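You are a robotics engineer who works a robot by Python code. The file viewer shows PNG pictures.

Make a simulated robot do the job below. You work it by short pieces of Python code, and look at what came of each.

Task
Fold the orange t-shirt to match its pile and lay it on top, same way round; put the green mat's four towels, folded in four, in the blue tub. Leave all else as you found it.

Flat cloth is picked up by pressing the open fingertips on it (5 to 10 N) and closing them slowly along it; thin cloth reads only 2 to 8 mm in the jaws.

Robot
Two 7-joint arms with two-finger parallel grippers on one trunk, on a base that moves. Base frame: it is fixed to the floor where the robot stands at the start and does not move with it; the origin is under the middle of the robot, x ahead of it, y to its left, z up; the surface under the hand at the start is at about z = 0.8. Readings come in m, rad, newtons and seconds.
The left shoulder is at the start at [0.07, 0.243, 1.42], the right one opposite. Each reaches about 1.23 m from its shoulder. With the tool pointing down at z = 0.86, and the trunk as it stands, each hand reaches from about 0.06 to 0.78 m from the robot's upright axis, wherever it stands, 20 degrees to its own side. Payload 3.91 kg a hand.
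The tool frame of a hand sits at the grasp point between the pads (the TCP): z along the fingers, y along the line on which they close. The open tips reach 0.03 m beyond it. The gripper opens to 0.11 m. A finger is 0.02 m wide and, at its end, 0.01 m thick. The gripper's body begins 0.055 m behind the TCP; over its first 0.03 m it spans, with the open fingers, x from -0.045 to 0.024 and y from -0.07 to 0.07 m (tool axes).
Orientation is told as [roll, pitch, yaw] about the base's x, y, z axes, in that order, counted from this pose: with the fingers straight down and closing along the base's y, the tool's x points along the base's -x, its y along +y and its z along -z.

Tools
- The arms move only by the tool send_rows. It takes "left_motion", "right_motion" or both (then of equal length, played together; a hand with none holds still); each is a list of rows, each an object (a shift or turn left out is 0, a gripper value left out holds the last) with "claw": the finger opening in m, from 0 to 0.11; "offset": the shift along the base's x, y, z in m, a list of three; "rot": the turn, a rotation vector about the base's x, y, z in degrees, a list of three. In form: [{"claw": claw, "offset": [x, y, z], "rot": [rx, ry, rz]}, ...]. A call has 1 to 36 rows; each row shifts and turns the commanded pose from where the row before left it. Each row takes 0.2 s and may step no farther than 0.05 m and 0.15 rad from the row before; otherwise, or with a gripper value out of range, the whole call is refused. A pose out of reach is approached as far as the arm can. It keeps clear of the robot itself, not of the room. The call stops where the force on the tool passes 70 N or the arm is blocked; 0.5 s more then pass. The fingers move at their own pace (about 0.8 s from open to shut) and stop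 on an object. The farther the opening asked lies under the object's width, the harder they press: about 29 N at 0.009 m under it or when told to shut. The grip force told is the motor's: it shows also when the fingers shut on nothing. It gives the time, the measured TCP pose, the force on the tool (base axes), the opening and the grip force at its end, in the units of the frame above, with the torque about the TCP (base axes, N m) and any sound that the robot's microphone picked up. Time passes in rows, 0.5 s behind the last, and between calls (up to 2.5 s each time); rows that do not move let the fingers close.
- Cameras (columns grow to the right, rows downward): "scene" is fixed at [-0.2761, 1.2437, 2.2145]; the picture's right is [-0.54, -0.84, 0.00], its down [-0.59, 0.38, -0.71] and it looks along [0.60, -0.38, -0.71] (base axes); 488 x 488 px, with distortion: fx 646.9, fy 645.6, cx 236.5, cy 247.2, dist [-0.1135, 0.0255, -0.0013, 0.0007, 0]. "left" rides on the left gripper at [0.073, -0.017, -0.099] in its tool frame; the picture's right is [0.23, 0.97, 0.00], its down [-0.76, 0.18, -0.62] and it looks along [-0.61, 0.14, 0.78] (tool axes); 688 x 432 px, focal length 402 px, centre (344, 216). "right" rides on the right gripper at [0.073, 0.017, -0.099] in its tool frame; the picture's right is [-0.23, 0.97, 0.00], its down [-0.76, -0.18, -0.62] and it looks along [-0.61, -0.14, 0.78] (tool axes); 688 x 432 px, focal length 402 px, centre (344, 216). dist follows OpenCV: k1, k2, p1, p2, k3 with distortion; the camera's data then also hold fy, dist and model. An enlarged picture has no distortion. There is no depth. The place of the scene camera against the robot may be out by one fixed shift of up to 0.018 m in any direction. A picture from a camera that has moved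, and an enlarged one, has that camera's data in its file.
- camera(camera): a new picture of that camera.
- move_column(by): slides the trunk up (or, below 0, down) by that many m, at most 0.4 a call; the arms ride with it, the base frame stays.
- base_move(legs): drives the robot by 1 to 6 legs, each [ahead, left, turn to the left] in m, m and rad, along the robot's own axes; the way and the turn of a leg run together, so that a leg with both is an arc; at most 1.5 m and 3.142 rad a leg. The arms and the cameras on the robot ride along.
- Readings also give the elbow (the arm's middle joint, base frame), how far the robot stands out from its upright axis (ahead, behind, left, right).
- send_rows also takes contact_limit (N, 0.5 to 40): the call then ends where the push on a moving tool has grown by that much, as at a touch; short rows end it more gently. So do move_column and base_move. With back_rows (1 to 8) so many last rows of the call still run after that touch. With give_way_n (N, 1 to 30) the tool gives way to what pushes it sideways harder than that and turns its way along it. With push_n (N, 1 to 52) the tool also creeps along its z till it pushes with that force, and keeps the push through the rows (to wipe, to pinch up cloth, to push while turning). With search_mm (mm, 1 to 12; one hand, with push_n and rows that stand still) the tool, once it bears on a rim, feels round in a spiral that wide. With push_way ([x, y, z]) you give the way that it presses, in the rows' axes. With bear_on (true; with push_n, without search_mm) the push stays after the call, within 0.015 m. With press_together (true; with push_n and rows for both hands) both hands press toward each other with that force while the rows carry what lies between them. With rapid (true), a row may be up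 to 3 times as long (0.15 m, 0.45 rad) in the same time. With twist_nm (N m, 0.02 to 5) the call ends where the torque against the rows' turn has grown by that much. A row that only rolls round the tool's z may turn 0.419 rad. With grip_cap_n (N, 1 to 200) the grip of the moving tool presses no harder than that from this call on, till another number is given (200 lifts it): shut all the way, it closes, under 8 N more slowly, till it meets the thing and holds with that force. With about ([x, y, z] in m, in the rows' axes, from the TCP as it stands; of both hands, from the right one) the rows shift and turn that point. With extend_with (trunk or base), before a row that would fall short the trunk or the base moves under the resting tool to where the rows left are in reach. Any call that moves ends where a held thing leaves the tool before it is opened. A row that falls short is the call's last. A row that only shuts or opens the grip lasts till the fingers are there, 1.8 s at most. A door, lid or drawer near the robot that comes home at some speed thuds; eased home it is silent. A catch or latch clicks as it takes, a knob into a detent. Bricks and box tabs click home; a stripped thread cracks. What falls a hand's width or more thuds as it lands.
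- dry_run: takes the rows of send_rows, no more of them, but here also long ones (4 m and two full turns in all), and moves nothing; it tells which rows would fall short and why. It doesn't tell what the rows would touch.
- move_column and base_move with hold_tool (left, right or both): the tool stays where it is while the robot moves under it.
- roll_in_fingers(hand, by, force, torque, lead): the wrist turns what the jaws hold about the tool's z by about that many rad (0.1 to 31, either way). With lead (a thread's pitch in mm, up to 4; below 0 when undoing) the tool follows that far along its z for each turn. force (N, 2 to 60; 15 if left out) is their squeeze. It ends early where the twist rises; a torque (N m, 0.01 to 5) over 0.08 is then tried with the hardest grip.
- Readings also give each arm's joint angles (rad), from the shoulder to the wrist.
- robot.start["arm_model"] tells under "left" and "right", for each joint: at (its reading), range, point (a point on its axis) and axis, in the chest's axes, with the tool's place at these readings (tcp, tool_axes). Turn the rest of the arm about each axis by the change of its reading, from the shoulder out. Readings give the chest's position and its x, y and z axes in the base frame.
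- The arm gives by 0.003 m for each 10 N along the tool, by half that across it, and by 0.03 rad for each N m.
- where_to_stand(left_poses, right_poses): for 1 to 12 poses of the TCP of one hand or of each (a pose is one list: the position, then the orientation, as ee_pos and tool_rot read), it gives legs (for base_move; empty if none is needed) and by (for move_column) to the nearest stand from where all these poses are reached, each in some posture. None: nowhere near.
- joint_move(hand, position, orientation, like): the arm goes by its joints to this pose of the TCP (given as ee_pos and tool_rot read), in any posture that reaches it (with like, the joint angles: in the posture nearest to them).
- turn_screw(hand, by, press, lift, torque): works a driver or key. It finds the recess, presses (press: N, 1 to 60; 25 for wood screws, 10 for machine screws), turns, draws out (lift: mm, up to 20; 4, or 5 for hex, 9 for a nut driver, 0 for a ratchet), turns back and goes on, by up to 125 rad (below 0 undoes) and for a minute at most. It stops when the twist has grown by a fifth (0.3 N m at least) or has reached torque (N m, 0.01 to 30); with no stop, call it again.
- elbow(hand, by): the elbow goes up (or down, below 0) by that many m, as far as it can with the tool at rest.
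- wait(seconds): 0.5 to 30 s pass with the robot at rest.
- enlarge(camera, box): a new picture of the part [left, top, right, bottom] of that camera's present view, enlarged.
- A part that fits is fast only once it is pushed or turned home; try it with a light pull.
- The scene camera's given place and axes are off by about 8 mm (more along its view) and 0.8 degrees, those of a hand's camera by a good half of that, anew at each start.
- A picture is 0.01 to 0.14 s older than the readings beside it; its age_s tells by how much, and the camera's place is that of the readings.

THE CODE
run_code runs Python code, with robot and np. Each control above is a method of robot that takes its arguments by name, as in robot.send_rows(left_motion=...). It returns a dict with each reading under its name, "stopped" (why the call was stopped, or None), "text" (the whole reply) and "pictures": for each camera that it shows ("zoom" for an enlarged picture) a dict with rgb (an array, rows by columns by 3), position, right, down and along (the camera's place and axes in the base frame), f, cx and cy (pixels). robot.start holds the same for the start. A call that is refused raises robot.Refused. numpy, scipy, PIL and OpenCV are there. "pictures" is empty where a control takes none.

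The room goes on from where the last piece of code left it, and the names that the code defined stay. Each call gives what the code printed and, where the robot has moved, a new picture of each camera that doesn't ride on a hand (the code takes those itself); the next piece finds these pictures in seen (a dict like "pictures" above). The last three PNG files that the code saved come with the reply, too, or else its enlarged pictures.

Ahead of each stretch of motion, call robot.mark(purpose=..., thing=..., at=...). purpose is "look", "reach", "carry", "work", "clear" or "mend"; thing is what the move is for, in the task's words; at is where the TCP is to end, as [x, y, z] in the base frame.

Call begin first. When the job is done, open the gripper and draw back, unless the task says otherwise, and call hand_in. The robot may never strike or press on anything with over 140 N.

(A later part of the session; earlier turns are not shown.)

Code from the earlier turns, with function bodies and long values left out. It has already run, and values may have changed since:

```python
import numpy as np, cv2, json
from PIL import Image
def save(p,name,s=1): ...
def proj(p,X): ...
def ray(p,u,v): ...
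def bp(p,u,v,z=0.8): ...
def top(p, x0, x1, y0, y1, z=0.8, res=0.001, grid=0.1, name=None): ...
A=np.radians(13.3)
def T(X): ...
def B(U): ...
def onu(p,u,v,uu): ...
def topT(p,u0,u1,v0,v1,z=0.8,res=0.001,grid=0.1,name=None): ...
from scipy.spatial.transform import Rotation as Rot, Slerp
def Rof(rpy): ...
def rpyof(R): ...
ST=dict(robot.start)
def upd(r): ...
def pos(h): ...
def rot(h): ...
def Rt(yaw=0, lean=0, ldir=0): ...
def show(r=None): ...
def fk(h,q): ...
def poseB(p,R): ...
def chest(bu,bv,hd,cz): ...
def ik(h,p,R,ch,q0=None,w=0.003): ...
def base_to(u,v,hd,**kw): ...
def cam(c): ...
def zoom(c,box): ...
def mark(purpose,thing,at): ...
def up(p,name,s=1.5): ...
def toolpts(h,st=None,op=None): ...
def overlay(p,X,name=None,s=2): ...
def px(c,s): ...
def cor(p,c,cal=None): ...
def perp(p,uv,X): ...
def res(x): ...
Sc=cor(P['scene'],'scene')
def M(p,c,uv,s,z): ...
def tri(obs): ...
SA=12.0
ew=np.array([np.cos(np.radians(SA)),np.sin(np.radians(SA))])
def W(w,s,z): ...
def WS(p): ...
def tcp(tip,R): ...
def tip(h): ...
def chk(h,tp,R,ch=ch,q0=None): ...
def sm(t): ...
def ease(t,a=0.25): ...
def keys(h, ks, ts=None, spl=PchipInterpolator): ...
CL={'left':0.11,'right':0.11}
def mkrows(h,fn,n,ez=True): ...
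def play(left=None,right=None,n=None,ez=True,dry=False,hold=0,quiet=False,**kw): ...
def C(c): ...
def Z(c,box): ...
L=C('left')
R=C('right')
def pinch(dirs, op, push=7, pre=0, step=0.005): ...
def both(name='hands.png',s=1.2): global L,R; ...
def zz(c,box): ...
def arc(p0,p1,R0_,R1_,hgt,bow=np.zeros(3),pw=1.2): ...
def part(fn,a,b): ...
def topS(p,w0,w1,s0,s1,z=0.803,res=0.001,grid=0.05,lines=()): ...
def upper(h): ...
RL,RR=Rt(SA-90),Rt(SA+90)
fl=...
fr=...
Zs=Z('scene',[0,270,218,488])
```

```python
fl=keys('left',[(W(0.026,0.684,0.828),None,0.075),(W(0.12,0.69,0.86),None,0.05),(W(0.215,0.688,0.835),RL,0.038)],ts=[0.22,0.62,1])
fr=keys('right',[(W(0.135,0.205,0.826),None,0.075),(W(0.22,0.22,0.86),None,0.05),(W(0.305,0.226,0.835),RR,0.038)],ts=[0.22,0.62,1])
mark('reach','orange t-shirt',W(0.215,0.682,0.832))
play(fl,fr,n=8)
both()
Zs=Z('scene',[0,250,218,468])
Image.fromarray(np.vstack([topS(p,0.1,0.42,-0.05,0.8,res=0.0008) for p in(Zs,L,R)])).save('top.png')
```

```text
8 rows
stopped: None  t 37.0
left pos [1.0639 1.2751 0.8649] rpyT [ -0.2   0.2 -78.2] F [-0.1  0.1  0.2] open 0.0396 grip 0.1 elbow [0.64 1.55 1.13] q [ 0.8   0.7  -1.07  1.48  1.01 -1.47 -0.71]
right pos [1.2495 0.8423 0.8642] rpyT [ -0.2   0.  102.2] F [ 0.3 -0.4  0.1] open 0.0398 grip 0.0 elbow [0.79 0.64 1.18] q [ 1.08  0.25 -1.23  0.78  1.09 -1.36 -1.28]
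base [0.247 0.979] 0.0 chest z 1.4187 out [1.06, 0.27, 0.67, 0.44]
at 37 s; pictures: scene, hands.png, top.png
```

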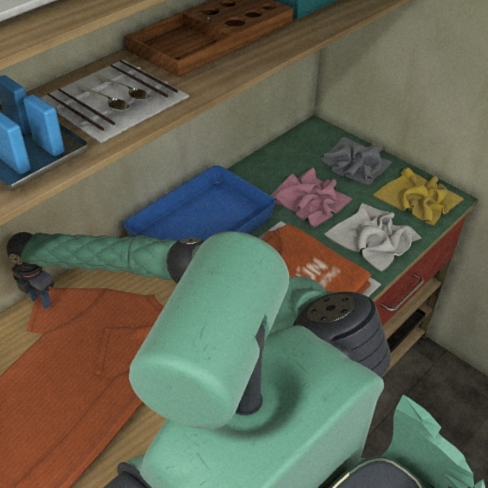

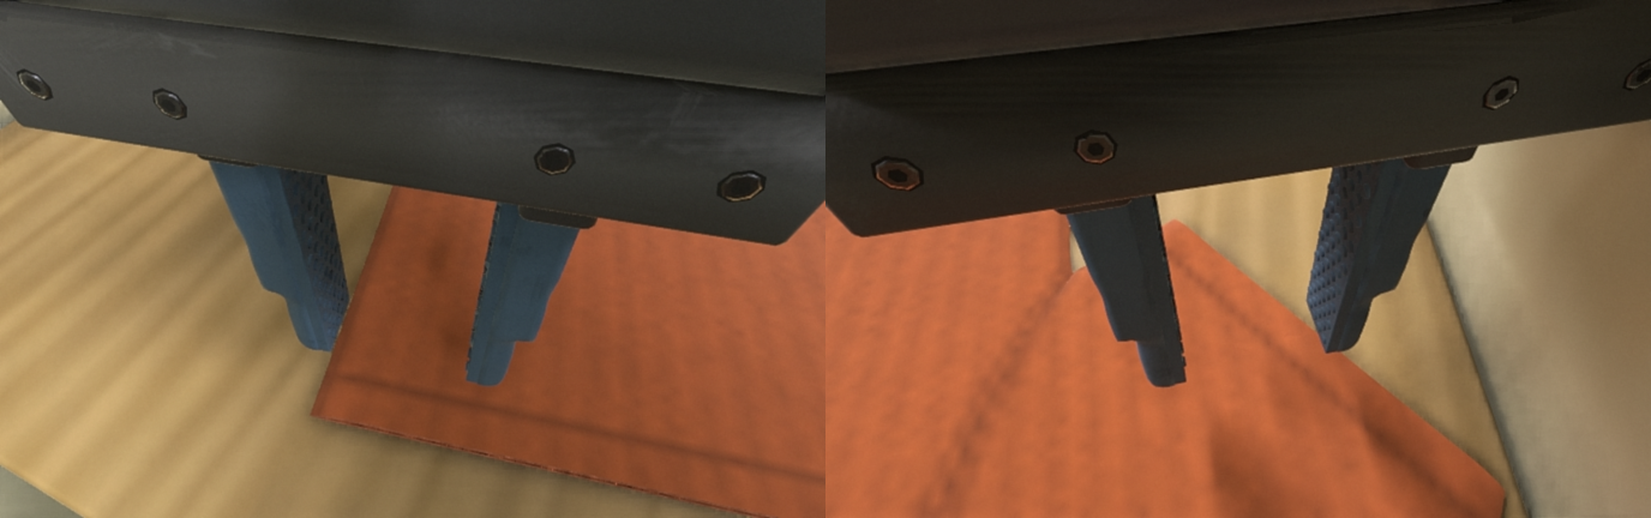

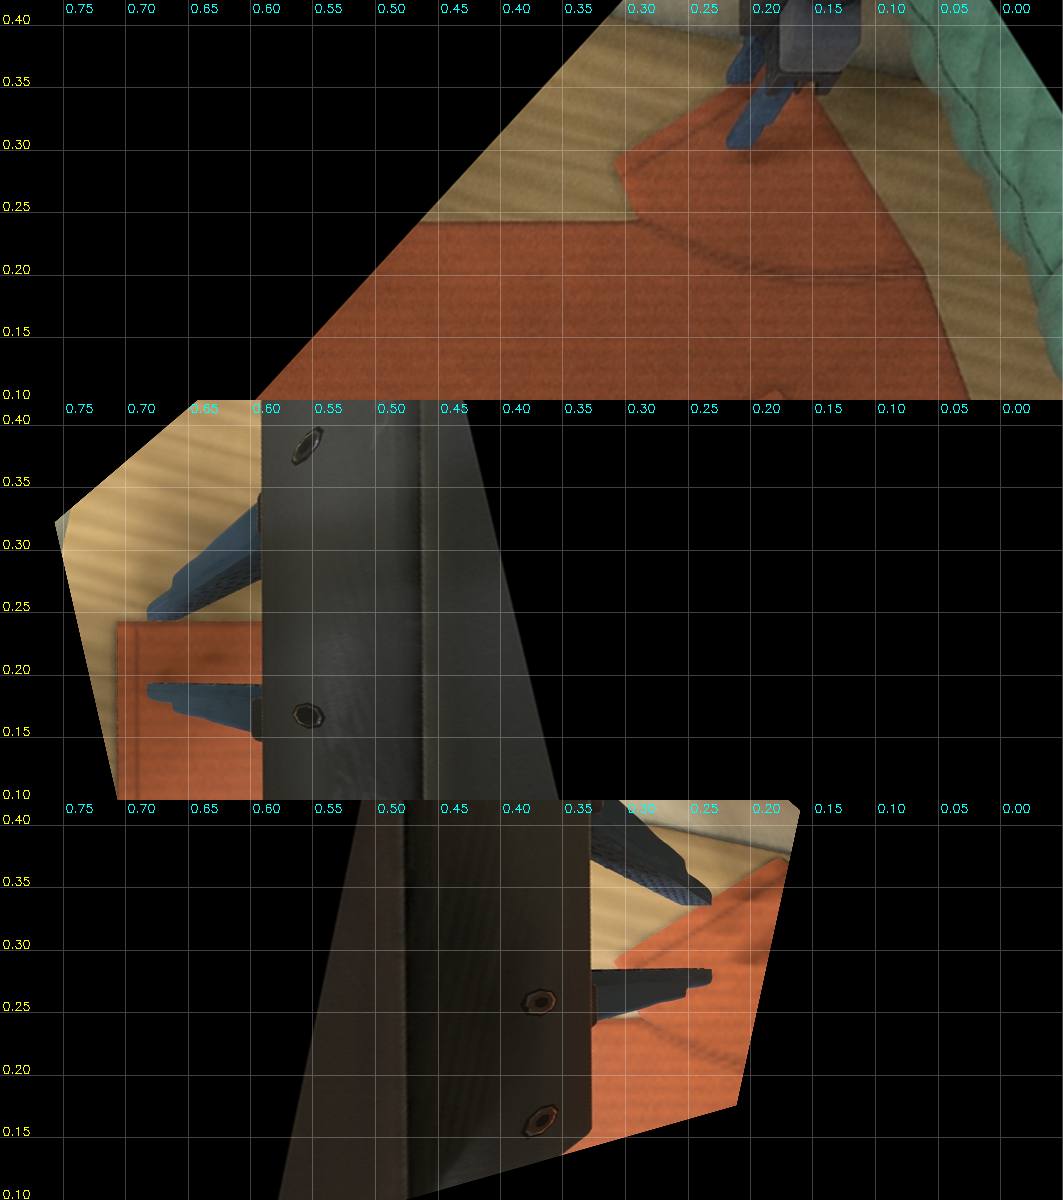

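```python
def pinch(dirs,op,push=7,pre=4,step=0.006,frac=0.85):
    cs=list(np.arange(op-step,0.0059,-step))+[0.0]
    rows={}
    for h,d in dirs.items():
        rr=[dict(offset=[0,0,0]) for _ in range(pre)];c0=op;prev=0
        for c in cs:
            rr.append(dict(claw=float(round(c,4)),offset=[float(a) for a in B([d[0]*prev,d[1]*prev,0])]))
            prev=frac*(c0-max(c,0.004))/2;c0=max(c,0.004)
        rr.append(dict(offset=[float(a) for a in B([d[0]*prev,d[1]*prev,0])]))
        rows[h+'_motion']=rr+[dict(offset=[0,0,0])];CL[h]=0.0
    r=robot.send_rows(push_n=push,**rows);show(r);return r
play(keys('left',[(W(0.2125,0.684,0.805),RL)]),keys('right',[(W(0.305,0.218,0.805),RR)]),n=3,quiet=True)
mark('work','orange t-shirt',W(0.197,0.684,0.832))
pinch({'left':-ew,'right':-ew},0.039)
print(WS(tip('left')),WS(tip('right')))
Image.fromarray(np.vstack([zz('left',[244,50,484,200]),zz('right',[204,20,444,170])])).save('z.png')
```

```text
stopped: None  t 41.9
left pos [1.0493 1.269  0.8331] rpyT [  0.4  -0.1 -77.8] F [ 1.8 -0.5  5.3] open 0.0044 grip 19.4 elbow [0.63 1.55 1.12] q [ 0.77  0.7  -1.09  1.48  0.99 -1.42 -0.69]
right pos [1.2359 0.8329 0.8318] rpyT [-2.000e-01  1.000e-01  1.017e+02] F [0.8 0.1 7.5] open 0.0032 grip 29.4 elbow [0.78 0.63 1.16] q [ 1.04  0.26 -1.23  0.78  1.07 -1.33 -1.28]
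base [0.247 0.979] 0.0 chest z 1.4187 out [1.05, 0.27, 0.67, 0.44]
[0.19942037 0.6843298 ] [0.29116644 0.21903937]
at 42 s; pictures: scene, z.png
```

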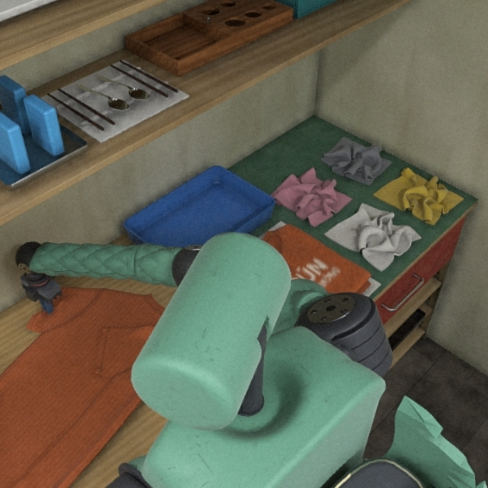

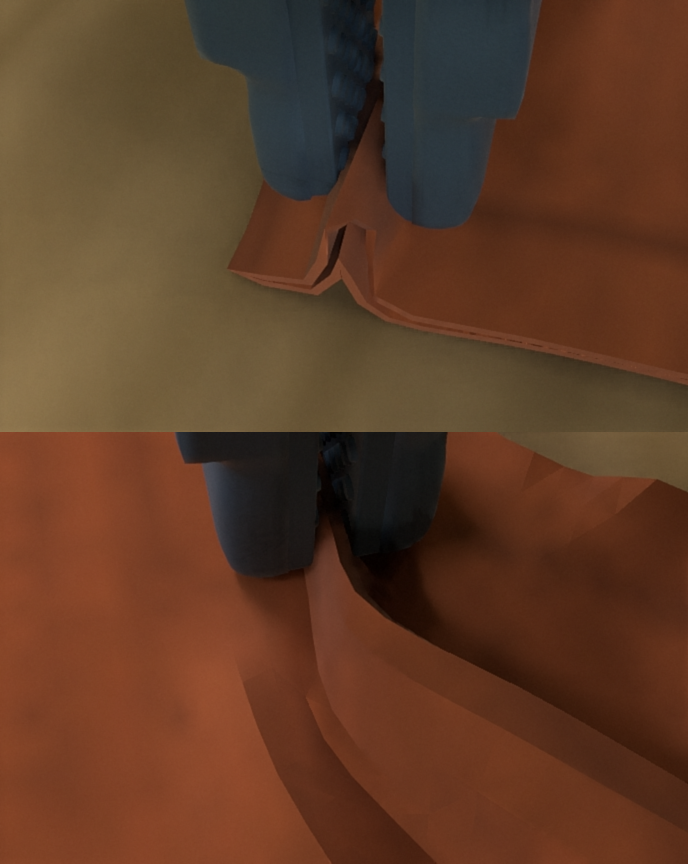

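```python
aL=arc(tip('left'),W(0.073,0.690,0.819),rot('left'),Rt(SA-90,45,SA+180),0.045)
aR=arc(tip('right'),W(-0.014,0.215,0.822),rot('right'),Rt(SA+90,45,SA+180),0.12)
mark('work','orange t-shirt',tcp(*aL(1)[:2]))
play(aL,aR,n=15)
both()
Zs=Z('scene',[0,260,228,488])
Image.fromarray(np.vstack([topS(p,-0.17,0.25,-0.05,0.8,res=0.0009,z=0.81,lines=(-0.135,0.133)) for p in(Zs,L,R)])).save('top.png')
```

```text
15 rows
stopped: None  t 46.4
left pos [0.9025 1.2431 0.8378] rpyT [ 45.    0.1 -77.9] F [ 0.1 -0.8 -0.3] open 0.0043 grip 19.0 elbow [0.5  1.62 1.1 ] q [ 0.47  0.88 -1.17  1.99 -0.04 -1.21 -0.09]
right pos [0.9164 0.7606 0.8404] rpyT [-4.480e+01 -1.000e-01  1.021e+02] F [-0.   0.3  0. ] open 0.0031 grip 28.5 elbow [0.51 0.33 1.11] q [ 0.51  0.91 -1.19  1.97  0.08 -0.9  -0.42]
base [0.247 0.979] 0.0 chest z 1.4194 out [0.7, 0.27, 0.73, 0.74]
at 47 s; pictures: scene, hands.png, top.png
```

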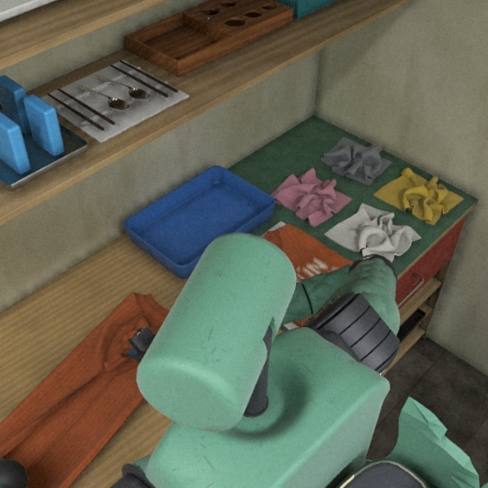

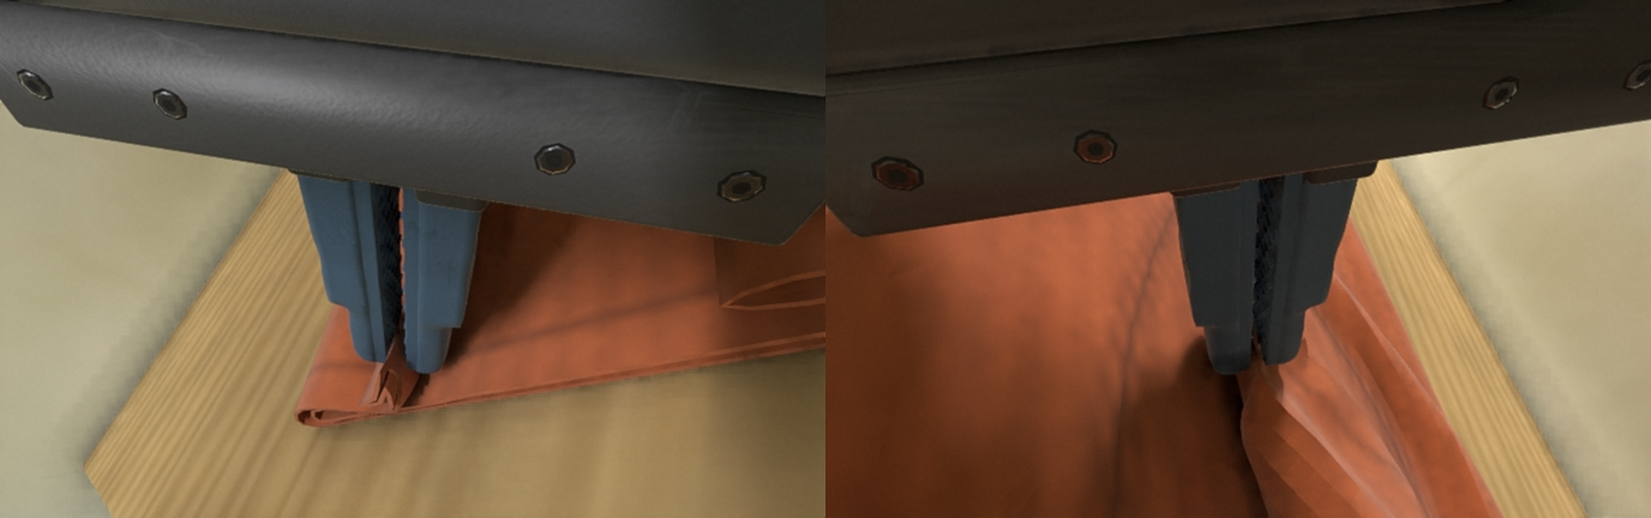

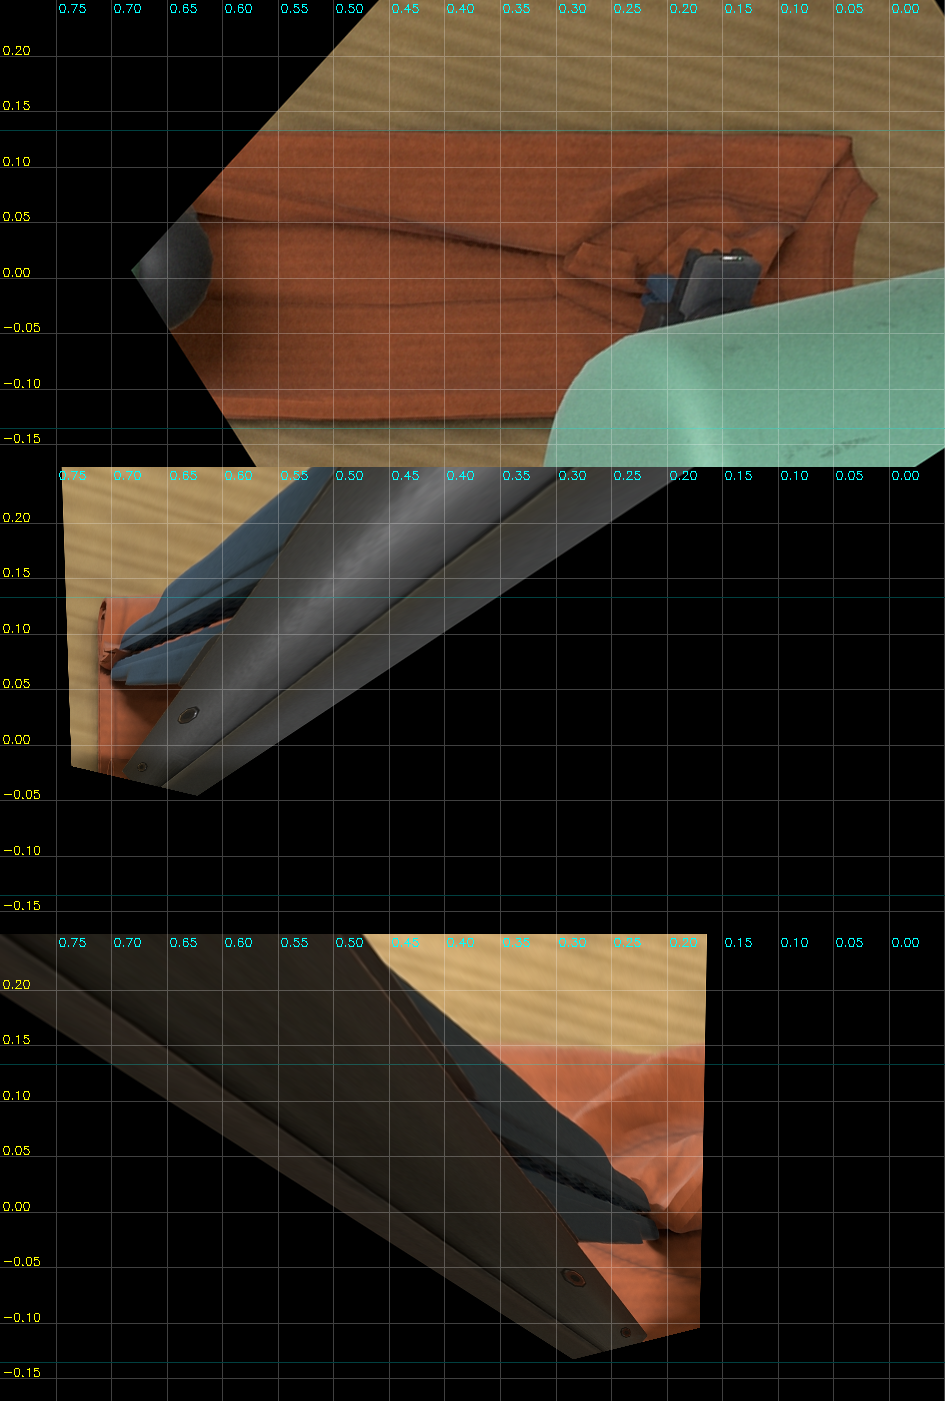

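```python
mark('clear','orange t-shirt',pos('left')+upper('left')*0.028)
play(keys('left',[(tip('left')+upper('left')*0.028,None,0.06)]),keys('right',[(tip('right')+upper('right')*0.028,None,0.06)]),n=3,ez=False)
both()
Zs=Z('scene',[80,280,190,390]);save(Zs,'z.png',2)
Image.fromarray(np.vstack([topS(p,-0.12,0.17,-0.05,0.8,res=0.0008,z=0.815,lines=(-0.135,0.133)) for p in(Zs,L,R)])).save('top.png')
```

```text
3 rows
stopped: None  t 47.6
left pos [0.9222 1.2478 0.8564] rpyT [ 44.8   0.1 -77.9] F [ 0.6 -0.  -0.3] open 0.0597 grip 0.0 elbow [0.51 1.62 1.1 ] q [ 0.5   0.89 -1.16  1.99  0.02 -1.21 -0.12]
right pos [0.9358 0.7648 0.8589] rpyT [-4.460e+01 -1.000e-01  1.021e+02] F [-0.3  0.3  0. ] open 0.0597 grip 0.0 elbow [0.52 0.34 1.12] q [ 0.55  0.9  -1.19  1.97  0.14 -0.91 -0.45]
base [0.247 0.979] 0.0 chest z 1.4193 out [0.74, 0.27, 0.73, 0.74]
at 48 s; pictures: scene, hands.png, z.png, top.png
```

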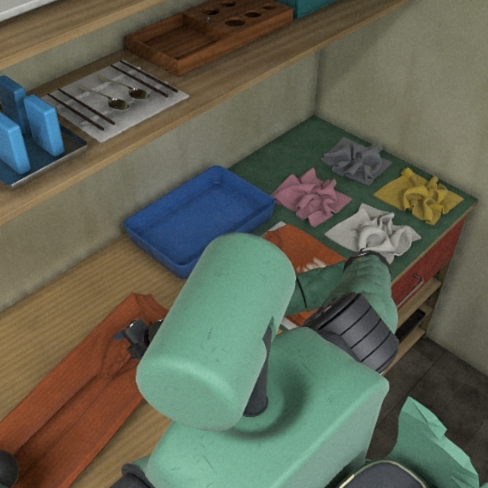

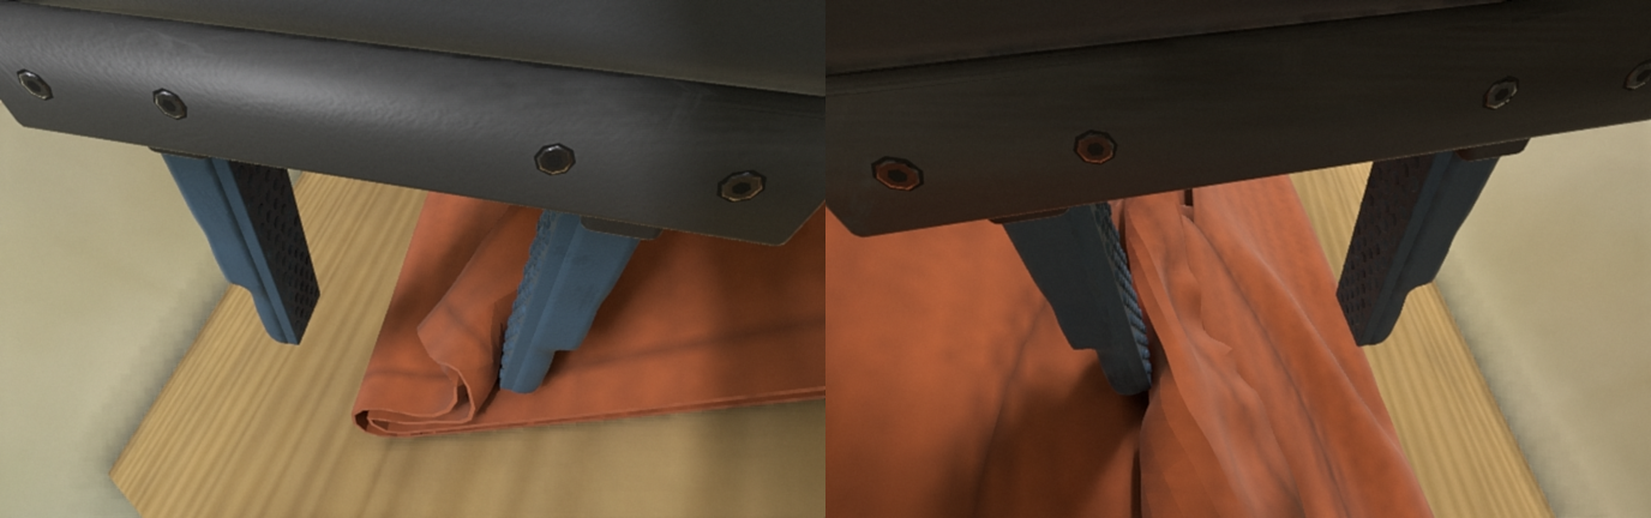

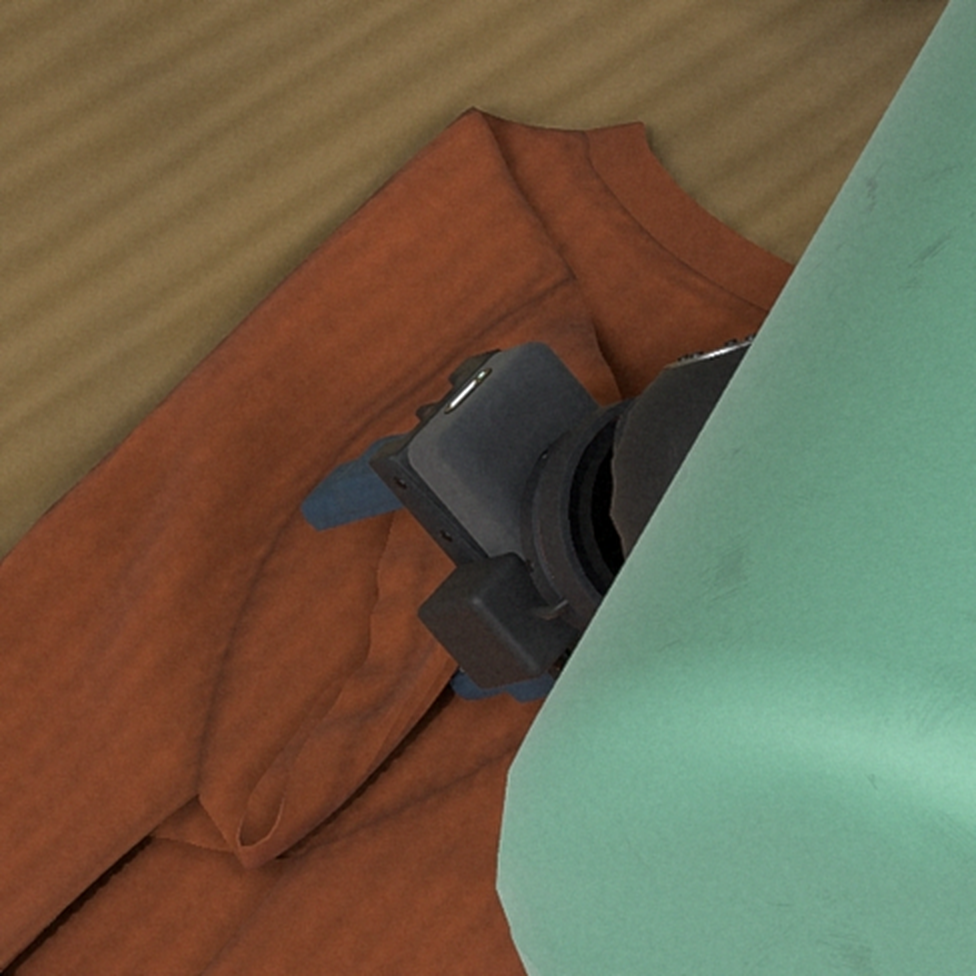

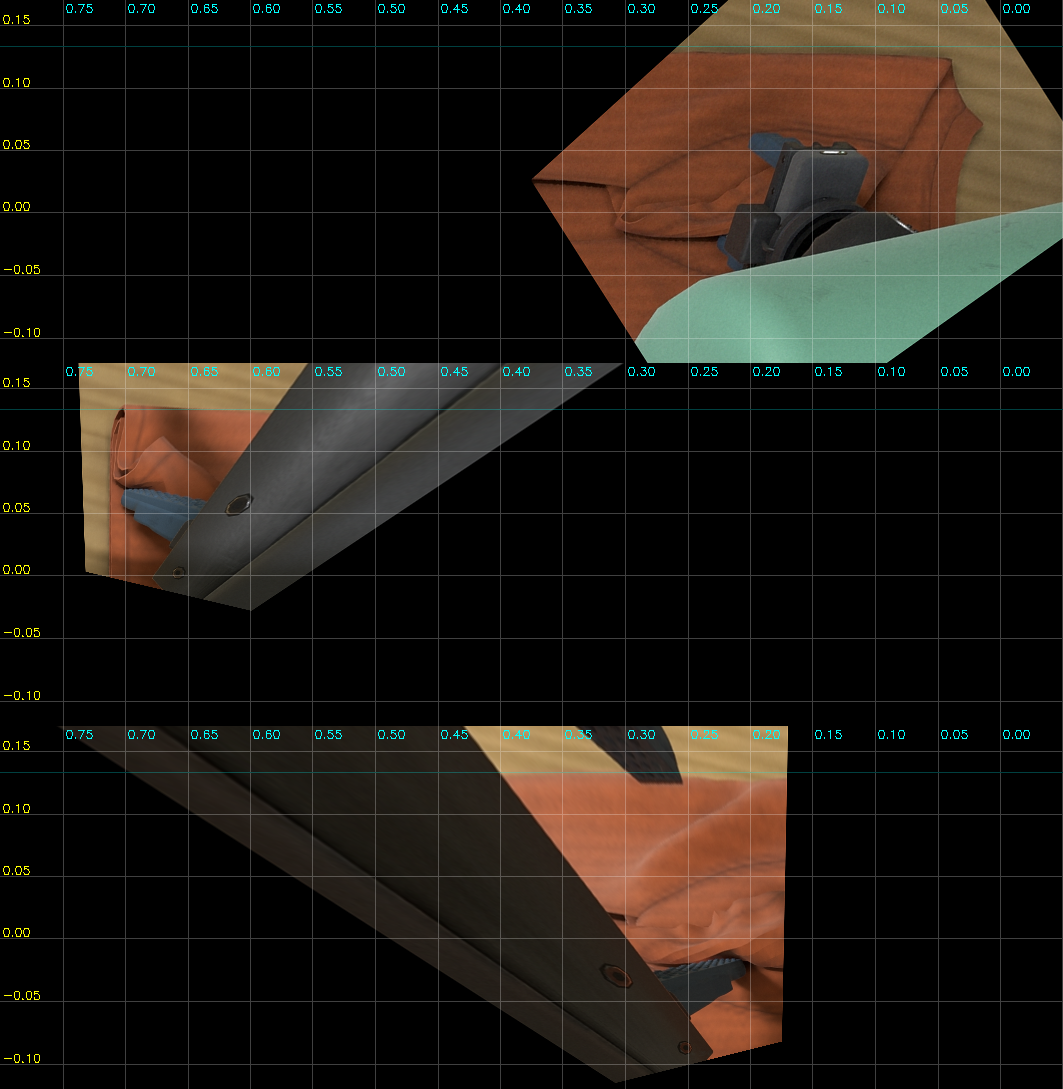

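```python
RLb,RRb=Rt(SA-90,5,SA),Rt(SA+90,5,SA)
fl=keys('left',[(W(0.078,0.684,0.832),Rt(SA-90,4,SA+180),0.075),(W(0.070,0.684,0.820),RLb,0.075),(W(-0.025,0.686,0.816),None,0.075),(W(-0.04,0.686,0.845),None,0.075)],ts=[0.40,0.54,0.88,1])
fr=keys('right',[(W(0.030,0.203,0.830),Rt(SA+90,4,SA+180),0.075),(W(0.020,0.20,0.8155),RRb,0.075),(W(-0.125,0.20,0.814),None,0.075),(W(-0.14,0.195,0.845),None,0.075)],ts=[0.40,0.54,0.88,1])
mark('work','orange t-shirt',W(-0.04,0.686,0.875))
play(fl,fr,n=16,ez=False)
both()
Zs=Z('scene',[0,260,228,488]);save(Zs,'z.png',2)
def segd(a,b,c,d):
    t=np.linspace(0,1,12)[:,None];P_=a+(b-a)*t;Q=c+(d-c)*t
    return np.linalg.norm(P_[:,None]-Q[None],axis=-1).min()
def armd(pl,pr,tl,tr):
    Ls=[(pl[3],pl[5]),(pl[5],tl)];Rs=[(pr[3],pr[5]),(pr[5],tr)]
    return min(segd(*a,*b) for a in Ls for b in Rs)
qn=np.array([0.6,0.85,-1.15,1.9,0.9,-1.4,-0.4])
for bv,hd in[(0.98,0),(0.8,30),(0.7,30),(0.7,45),(0.6,45),(0.6,60),(0.7,60),(0.8,60)]:
    ch=chest(0.25,bv,hd,1.42);out=[]
    for s_,z_,ln in[(0.065,0.8,0),(0.36,1.05,20),(0.645,0.82,40),(0.66,0.8,0)]:
        Rl=Rt(SA,ln,SA+90);Rr=Rt(SA+180,ln,SA+90);tl_=tcp(W(-0.11,s_,z_),Rl);tr_=tcp(W(0.11,s_,z_),Rr)
        ql,el,pl=ik('left',tl_,Rl,ch,qn);qq=qn.copy();qq[6]=-2;qr,er,pr=ik('right',tr_,Rr,ch,qq)
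        out.append('e%.3f/%.3f d%.2f q6 %.1f/%.1f q7 %.1f/%.1f'%(el,er,armd(pl,pr,tl_,tr_),ql[5],qr[5],ql[6],qr[6]))
    print(bv,hd,' | '.join(out))
```

```text
16 rows
stopped: None  t 51.5
left pos [0.8173 1.2214 0.8757] rpyT [ -4.8   0.  -77.7] F [0.4 0.2 0.1] open 0.0736 grip 0.0 elbow [0.53 1.63 1.13] q [ 0.6   0.9  -1.11  2.02  0.99 -1.52 -0.36]
right pos [0.8221 0.7198 0.8756] rpyT [  4.8  -0.2 102. ] F [ 0.2  0.5 -0.1] open 0.0736 grip 0.1 elbow [0.56 0.32 1.18] q [ 0.74  0.96 -1.29  2.01  1.04 -1.45 -0.75]
base [0.247 0.979] 0.0 chest z 1.4192 out [0.65, 0.27, 0.74, 0.75]
0.98 0 e0.000/0.000 d0.08 q6 -1.7/-1.4 q7 1.3/-2.8 | e0.000/0.000 d0.16 q6 -2.0/-2.0 q7 1.3/-2.2 | e0.000/0.000 d0.18 q6 -0.9/-1.9 q7 0.8/-2.2 | e0.000/0.000 d0.17 q6 -1.7/-1.5 q7 1.1/-2.2
0.8 30 e0.000/0.000 d0.16 q6 -1.6/-1.2 q7 1.2/-2.4 | e0.000/0.000 d0.20 q6 -1.9/-2.0 q7 1.0/-1.9 | e0.000/0.000 d0.19 q6 -1.3/-1.9 q7 0.4/-2.0 | e0.000/0.000 d0.20 q6 -1.7/-1.5 q7 0.6/-2.0
0.7 30 e0.000/0.000 d0.16 q6 -1.7/-1.3 q7 0.9/-2.3 | e0.000/0.000 d0.20 q6 -1.8/-2.0 q7 1.0/-1.9 | e0.000/0.015 d0.17 q6 -1.3/-1.7 q7 0.2/-2.2 | e0.000/0.000 d0.19 q6 -1.6/-1.4 q7 0.5/-2.0
0.7 45 e0.016/0.000 d0.21 q6 -1.6/-1.0 q7 1.0/-2.2 | e0.000/0.000 d0.21 q6 -1.9/-2.0 q7 0.9/-1.8 | e0.000/0.000 d0.20 q6 -1.5/-1.9 q7 0.1/-2.0 | e0.000/0.000 d0.20 q6 -1.6/-1.5 q7 0.4/-1.9
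0.6 45 e0.000/0.000 d0.19 q6 -1.7/-1.2 q7 0.8/-2.1 | e0.000/0.000 d0.21 q6 -1.8/-2.0 q7 0.8/-1.8 | e0.000/0.028 d0.18 q6 -1.5/-1.7 q7 -0.0/-2.2 | e0.000/0.000 d0.20 q6 -1.6/-1.4 q7 0.3/-2.0
0.6 60 e0.037/0.000 d0.22 q6 -1.5/-0.8 q7 0.8/-2.0 | e0.000/0.000 d0.21 q6 -1.8/-1.9 q7 0.6/-1.7 | e0.000/0.000 d0.20 q6 -1.6/-1.9 q7 -0.1/-2.0 | e0.000/0.000 d0.21 q6 -1.6/-1.4 q7 0.2/-1.9
0.7 60 e0.075/0.000 d0.22 q6 -1.5/-0.6 q7 0.8/-2.1 | e0.000/0.000 d0.21 q6 -1.9/-1.8 q7 0.7/-1.7 | e0.000/0.000 d0.21 q6 -1.6/-2.0 q7 0.0/-1.8 | e0.000/0.000 d0.21 q6 -1.6/-1.4 q7 0.3/-1.8
0.8 60 e0.113/0.000 d0.22 q6 -1.4/-0.5 q7 0.8/-2.2 | e0.000/0.000 d0.21 q6 -1.9/-1.7 q7 0.8/-1.7 | e0.000/0.000 d0.22 q6 -1.5/-2.0 q7 0.2/-1.7 | e0.000/0.000 d0.21 q6 -1.7/-1.4 q7 0.4/-1.7
at 52 s; pictures: scene, hands.png, z.png
```

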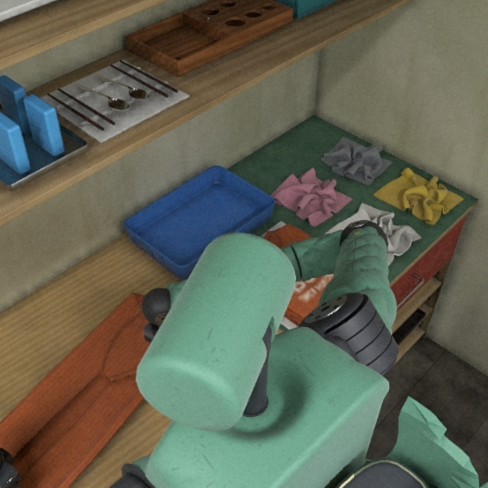

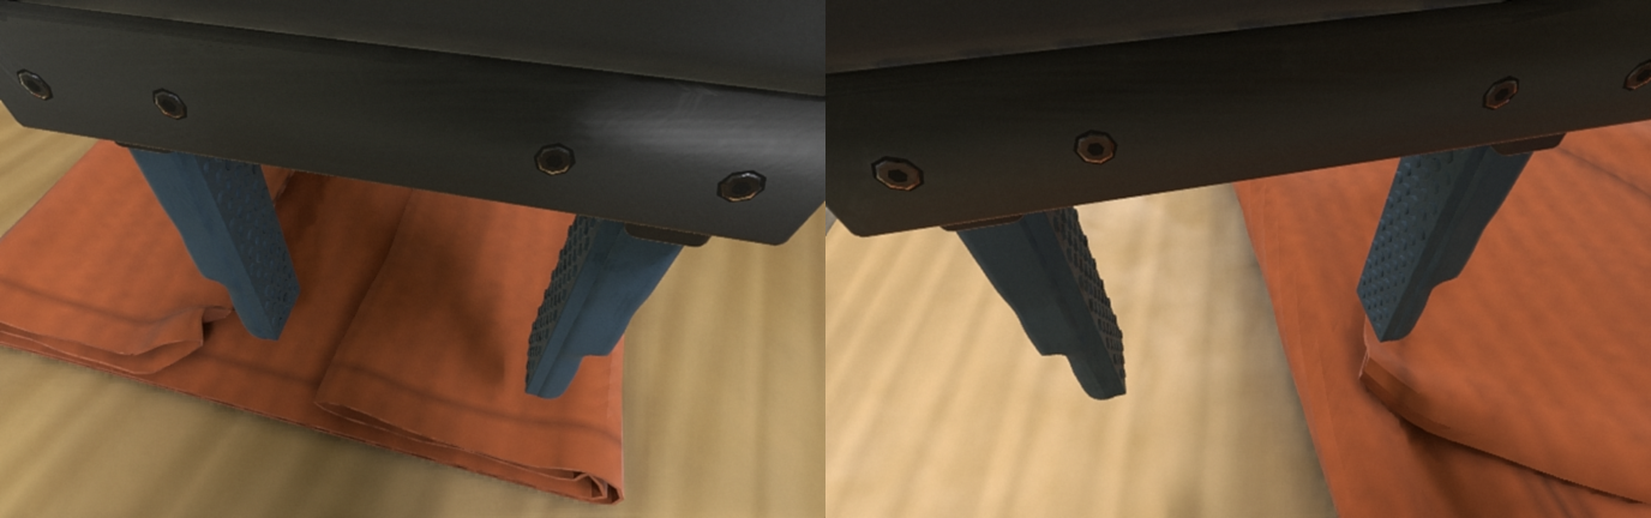

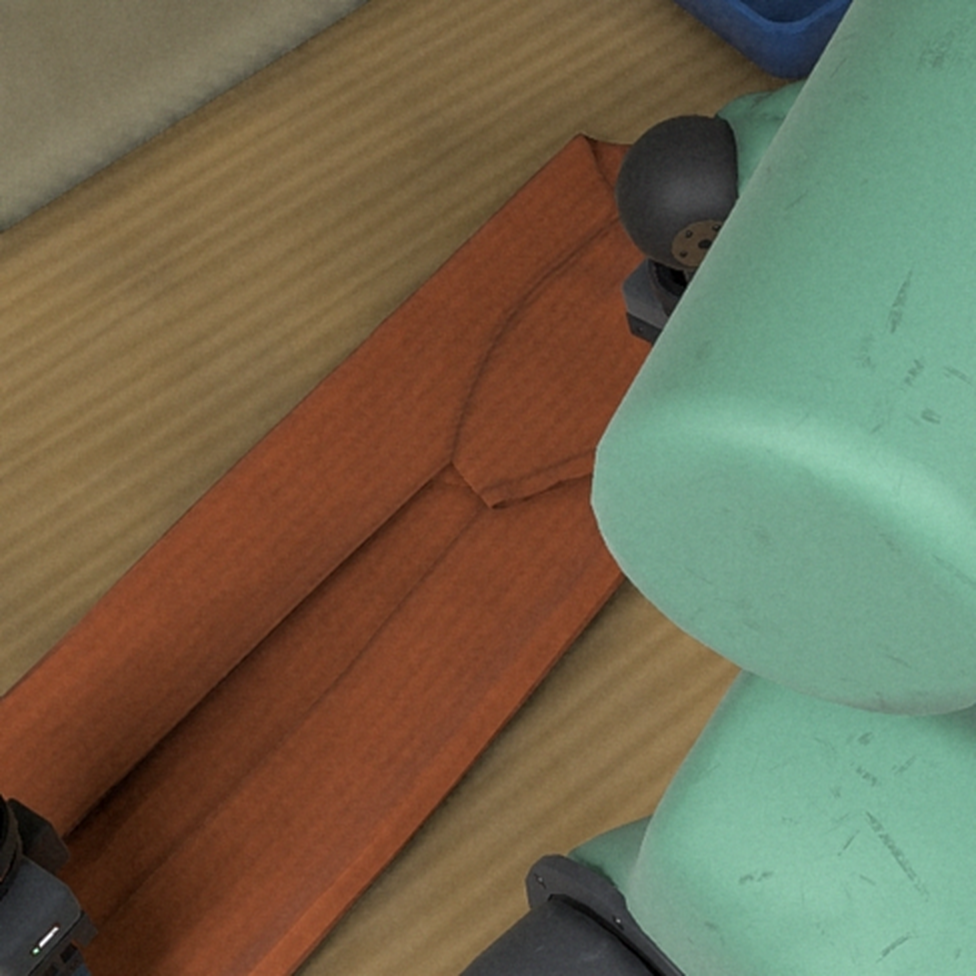

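```python
def basepose():
    x,y,h=ST['robot x, y, heading'];p=T([x,y,0]);return p[0],p[1],np.degrees(h-A)
def carryback(p,R,nb):
    # pose that the hand must have now so that it has (p,R) once the base stands at nb
    u,v,h=basepose();Q=Rot.from_euler('z',h-nb[2],degrees=True).as_matrix()
    return Q@(np.array(p)-[nb[0],nb[1],0])+[u,v,0],Q@R
NB=(0.25,0.76,32)
pl,Rl=carryback(W(-0.135,0.07,0.90),Rt(SA),NB);pr,Rr=carryback(W(0.115,0.065,0.90),Rt(SA+180),NB)
print(pl,pr)
fl=keys('left',[((tip('left')+pl)/2+[0,0,0.035],Slerp([0,1],Rot.from_matrix([rot('left'),Rl]))(0.5).as_matrix(),0.06),(pl,Rl,0.045)],ts=[0.5,1])
fr=keys('right',[((tip('right')+pr)/2+[0,0,0.035],Slerp([0,1],Rot.from_matrix([rot('right'),Rr]))(0.5).as_matrix(),0.06),(pr,Rr,0.045)],ts=[0.5,1])
play(fl,fr,dry=True)
for uv in [(310,122),(200,175),(100,222)]: print(onu(Sc,uv[0]/2.5,uv[1]/2.5,1.331).round(3))
zs=onu(Sc,80,70,1.331)[2]
for uv in [(0,530),(500,255),(980,0)]: print(T(bp(Sc,uv[0]/2.5,uv[1]/2.5,zs)).round(3))
print(onu(Sc,500/2.5,285/2.5,1.0))
```

```text
[0.67023856 0.52476586 0.9       ] [0.90353011 0.43476557 0.9       ]
20 every row is in reach
[1.331 0.388 1.419]
[1.331 0.53  1.414]
[1.331 0.65  1.412]
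[0.996 0.959 1.414]
[1.001 0.422 1.414]
[ 1.012 -0.385  1.414]
[1.         0.4245694  1.38283983]
at 52 s; pictures: scene
```

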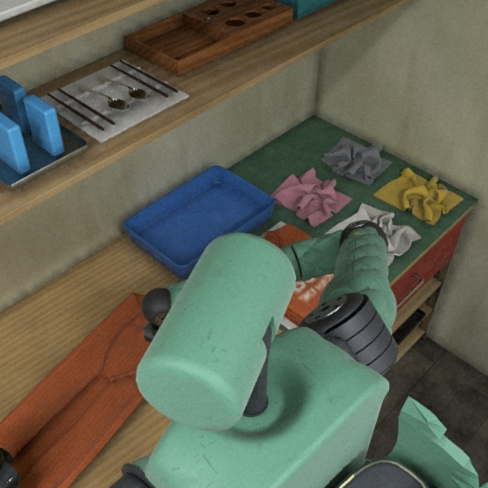

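```python
mark('reach','orange t-shirt',W(-0.11,0.065,0.832))
play(fl,fr)
base_to(*NB)
both()
Zs=Z('scene',[0,260,228,488])
Image.fromarray(np.vstack([topS(p,-0.2,0.2,-0.1,0.8,res=0.0009,z=0.808,lines=(-0.135,0.133)) for p in(Zs,L,R)])).save('top.png')
```

```text
20 rows
stopped: None  t 56.9
left pos [0.6696 0.5233 0.9295] rpyT [ -0.1   0.  -20.1] F [-0.2  0.3 -0.1] open 0.0456 grip 0.0 elbow [0.71 1.03 1.1 ] q [ 0.89 -0.3  -1.6   1.46  0.9  -1.66  1.38]
right pos [0.9031 0.4342 0.9296] rpyT [-1.000e-01 -1.000e-01  1.601e+02] F [-0.2 -0.1  0. ] open 0.0456 grip 0.1 elbow [0.47 0.23 1.3 ] q [ 0.86  1.27 -1.28  1.78  1.27 -1.24 -2.26]
base [0.247 0.979] 0.0 chest z 1.4197 out [0.74, 0.27, 0.32, 0.84]
stopped: None  t 59.5
left pos [0.8513 0.6018 0.9297] rpyT [-0.1 -0.1 12.1] F [0.2 0.1 0. ] open 0.0456 grip 0.1 elbow [0.62 1.05 1.1 ] q [ 0.89 -0.3  -1.6   1.46  0.9  -1.66  1.38]
right pos [1.0967 0.6506 0.9303] rpyT [-1.000e-01 -1.000e-01 -1.677e+02] F [-0.6 -0.4 -0.5] open 0.0456 grip 0.0 elbow [0.84 0.25 1.3 ] q [ 0.86  1.27 -1.28  1.79  1.27 -1.24 -2.25]
base [0.253 0.761] 32.3 chest z 1.4197 out [0.74, 0.27, 0.32, 0.84]
at 60 s; pictures: scene, hands.png, top.png
```

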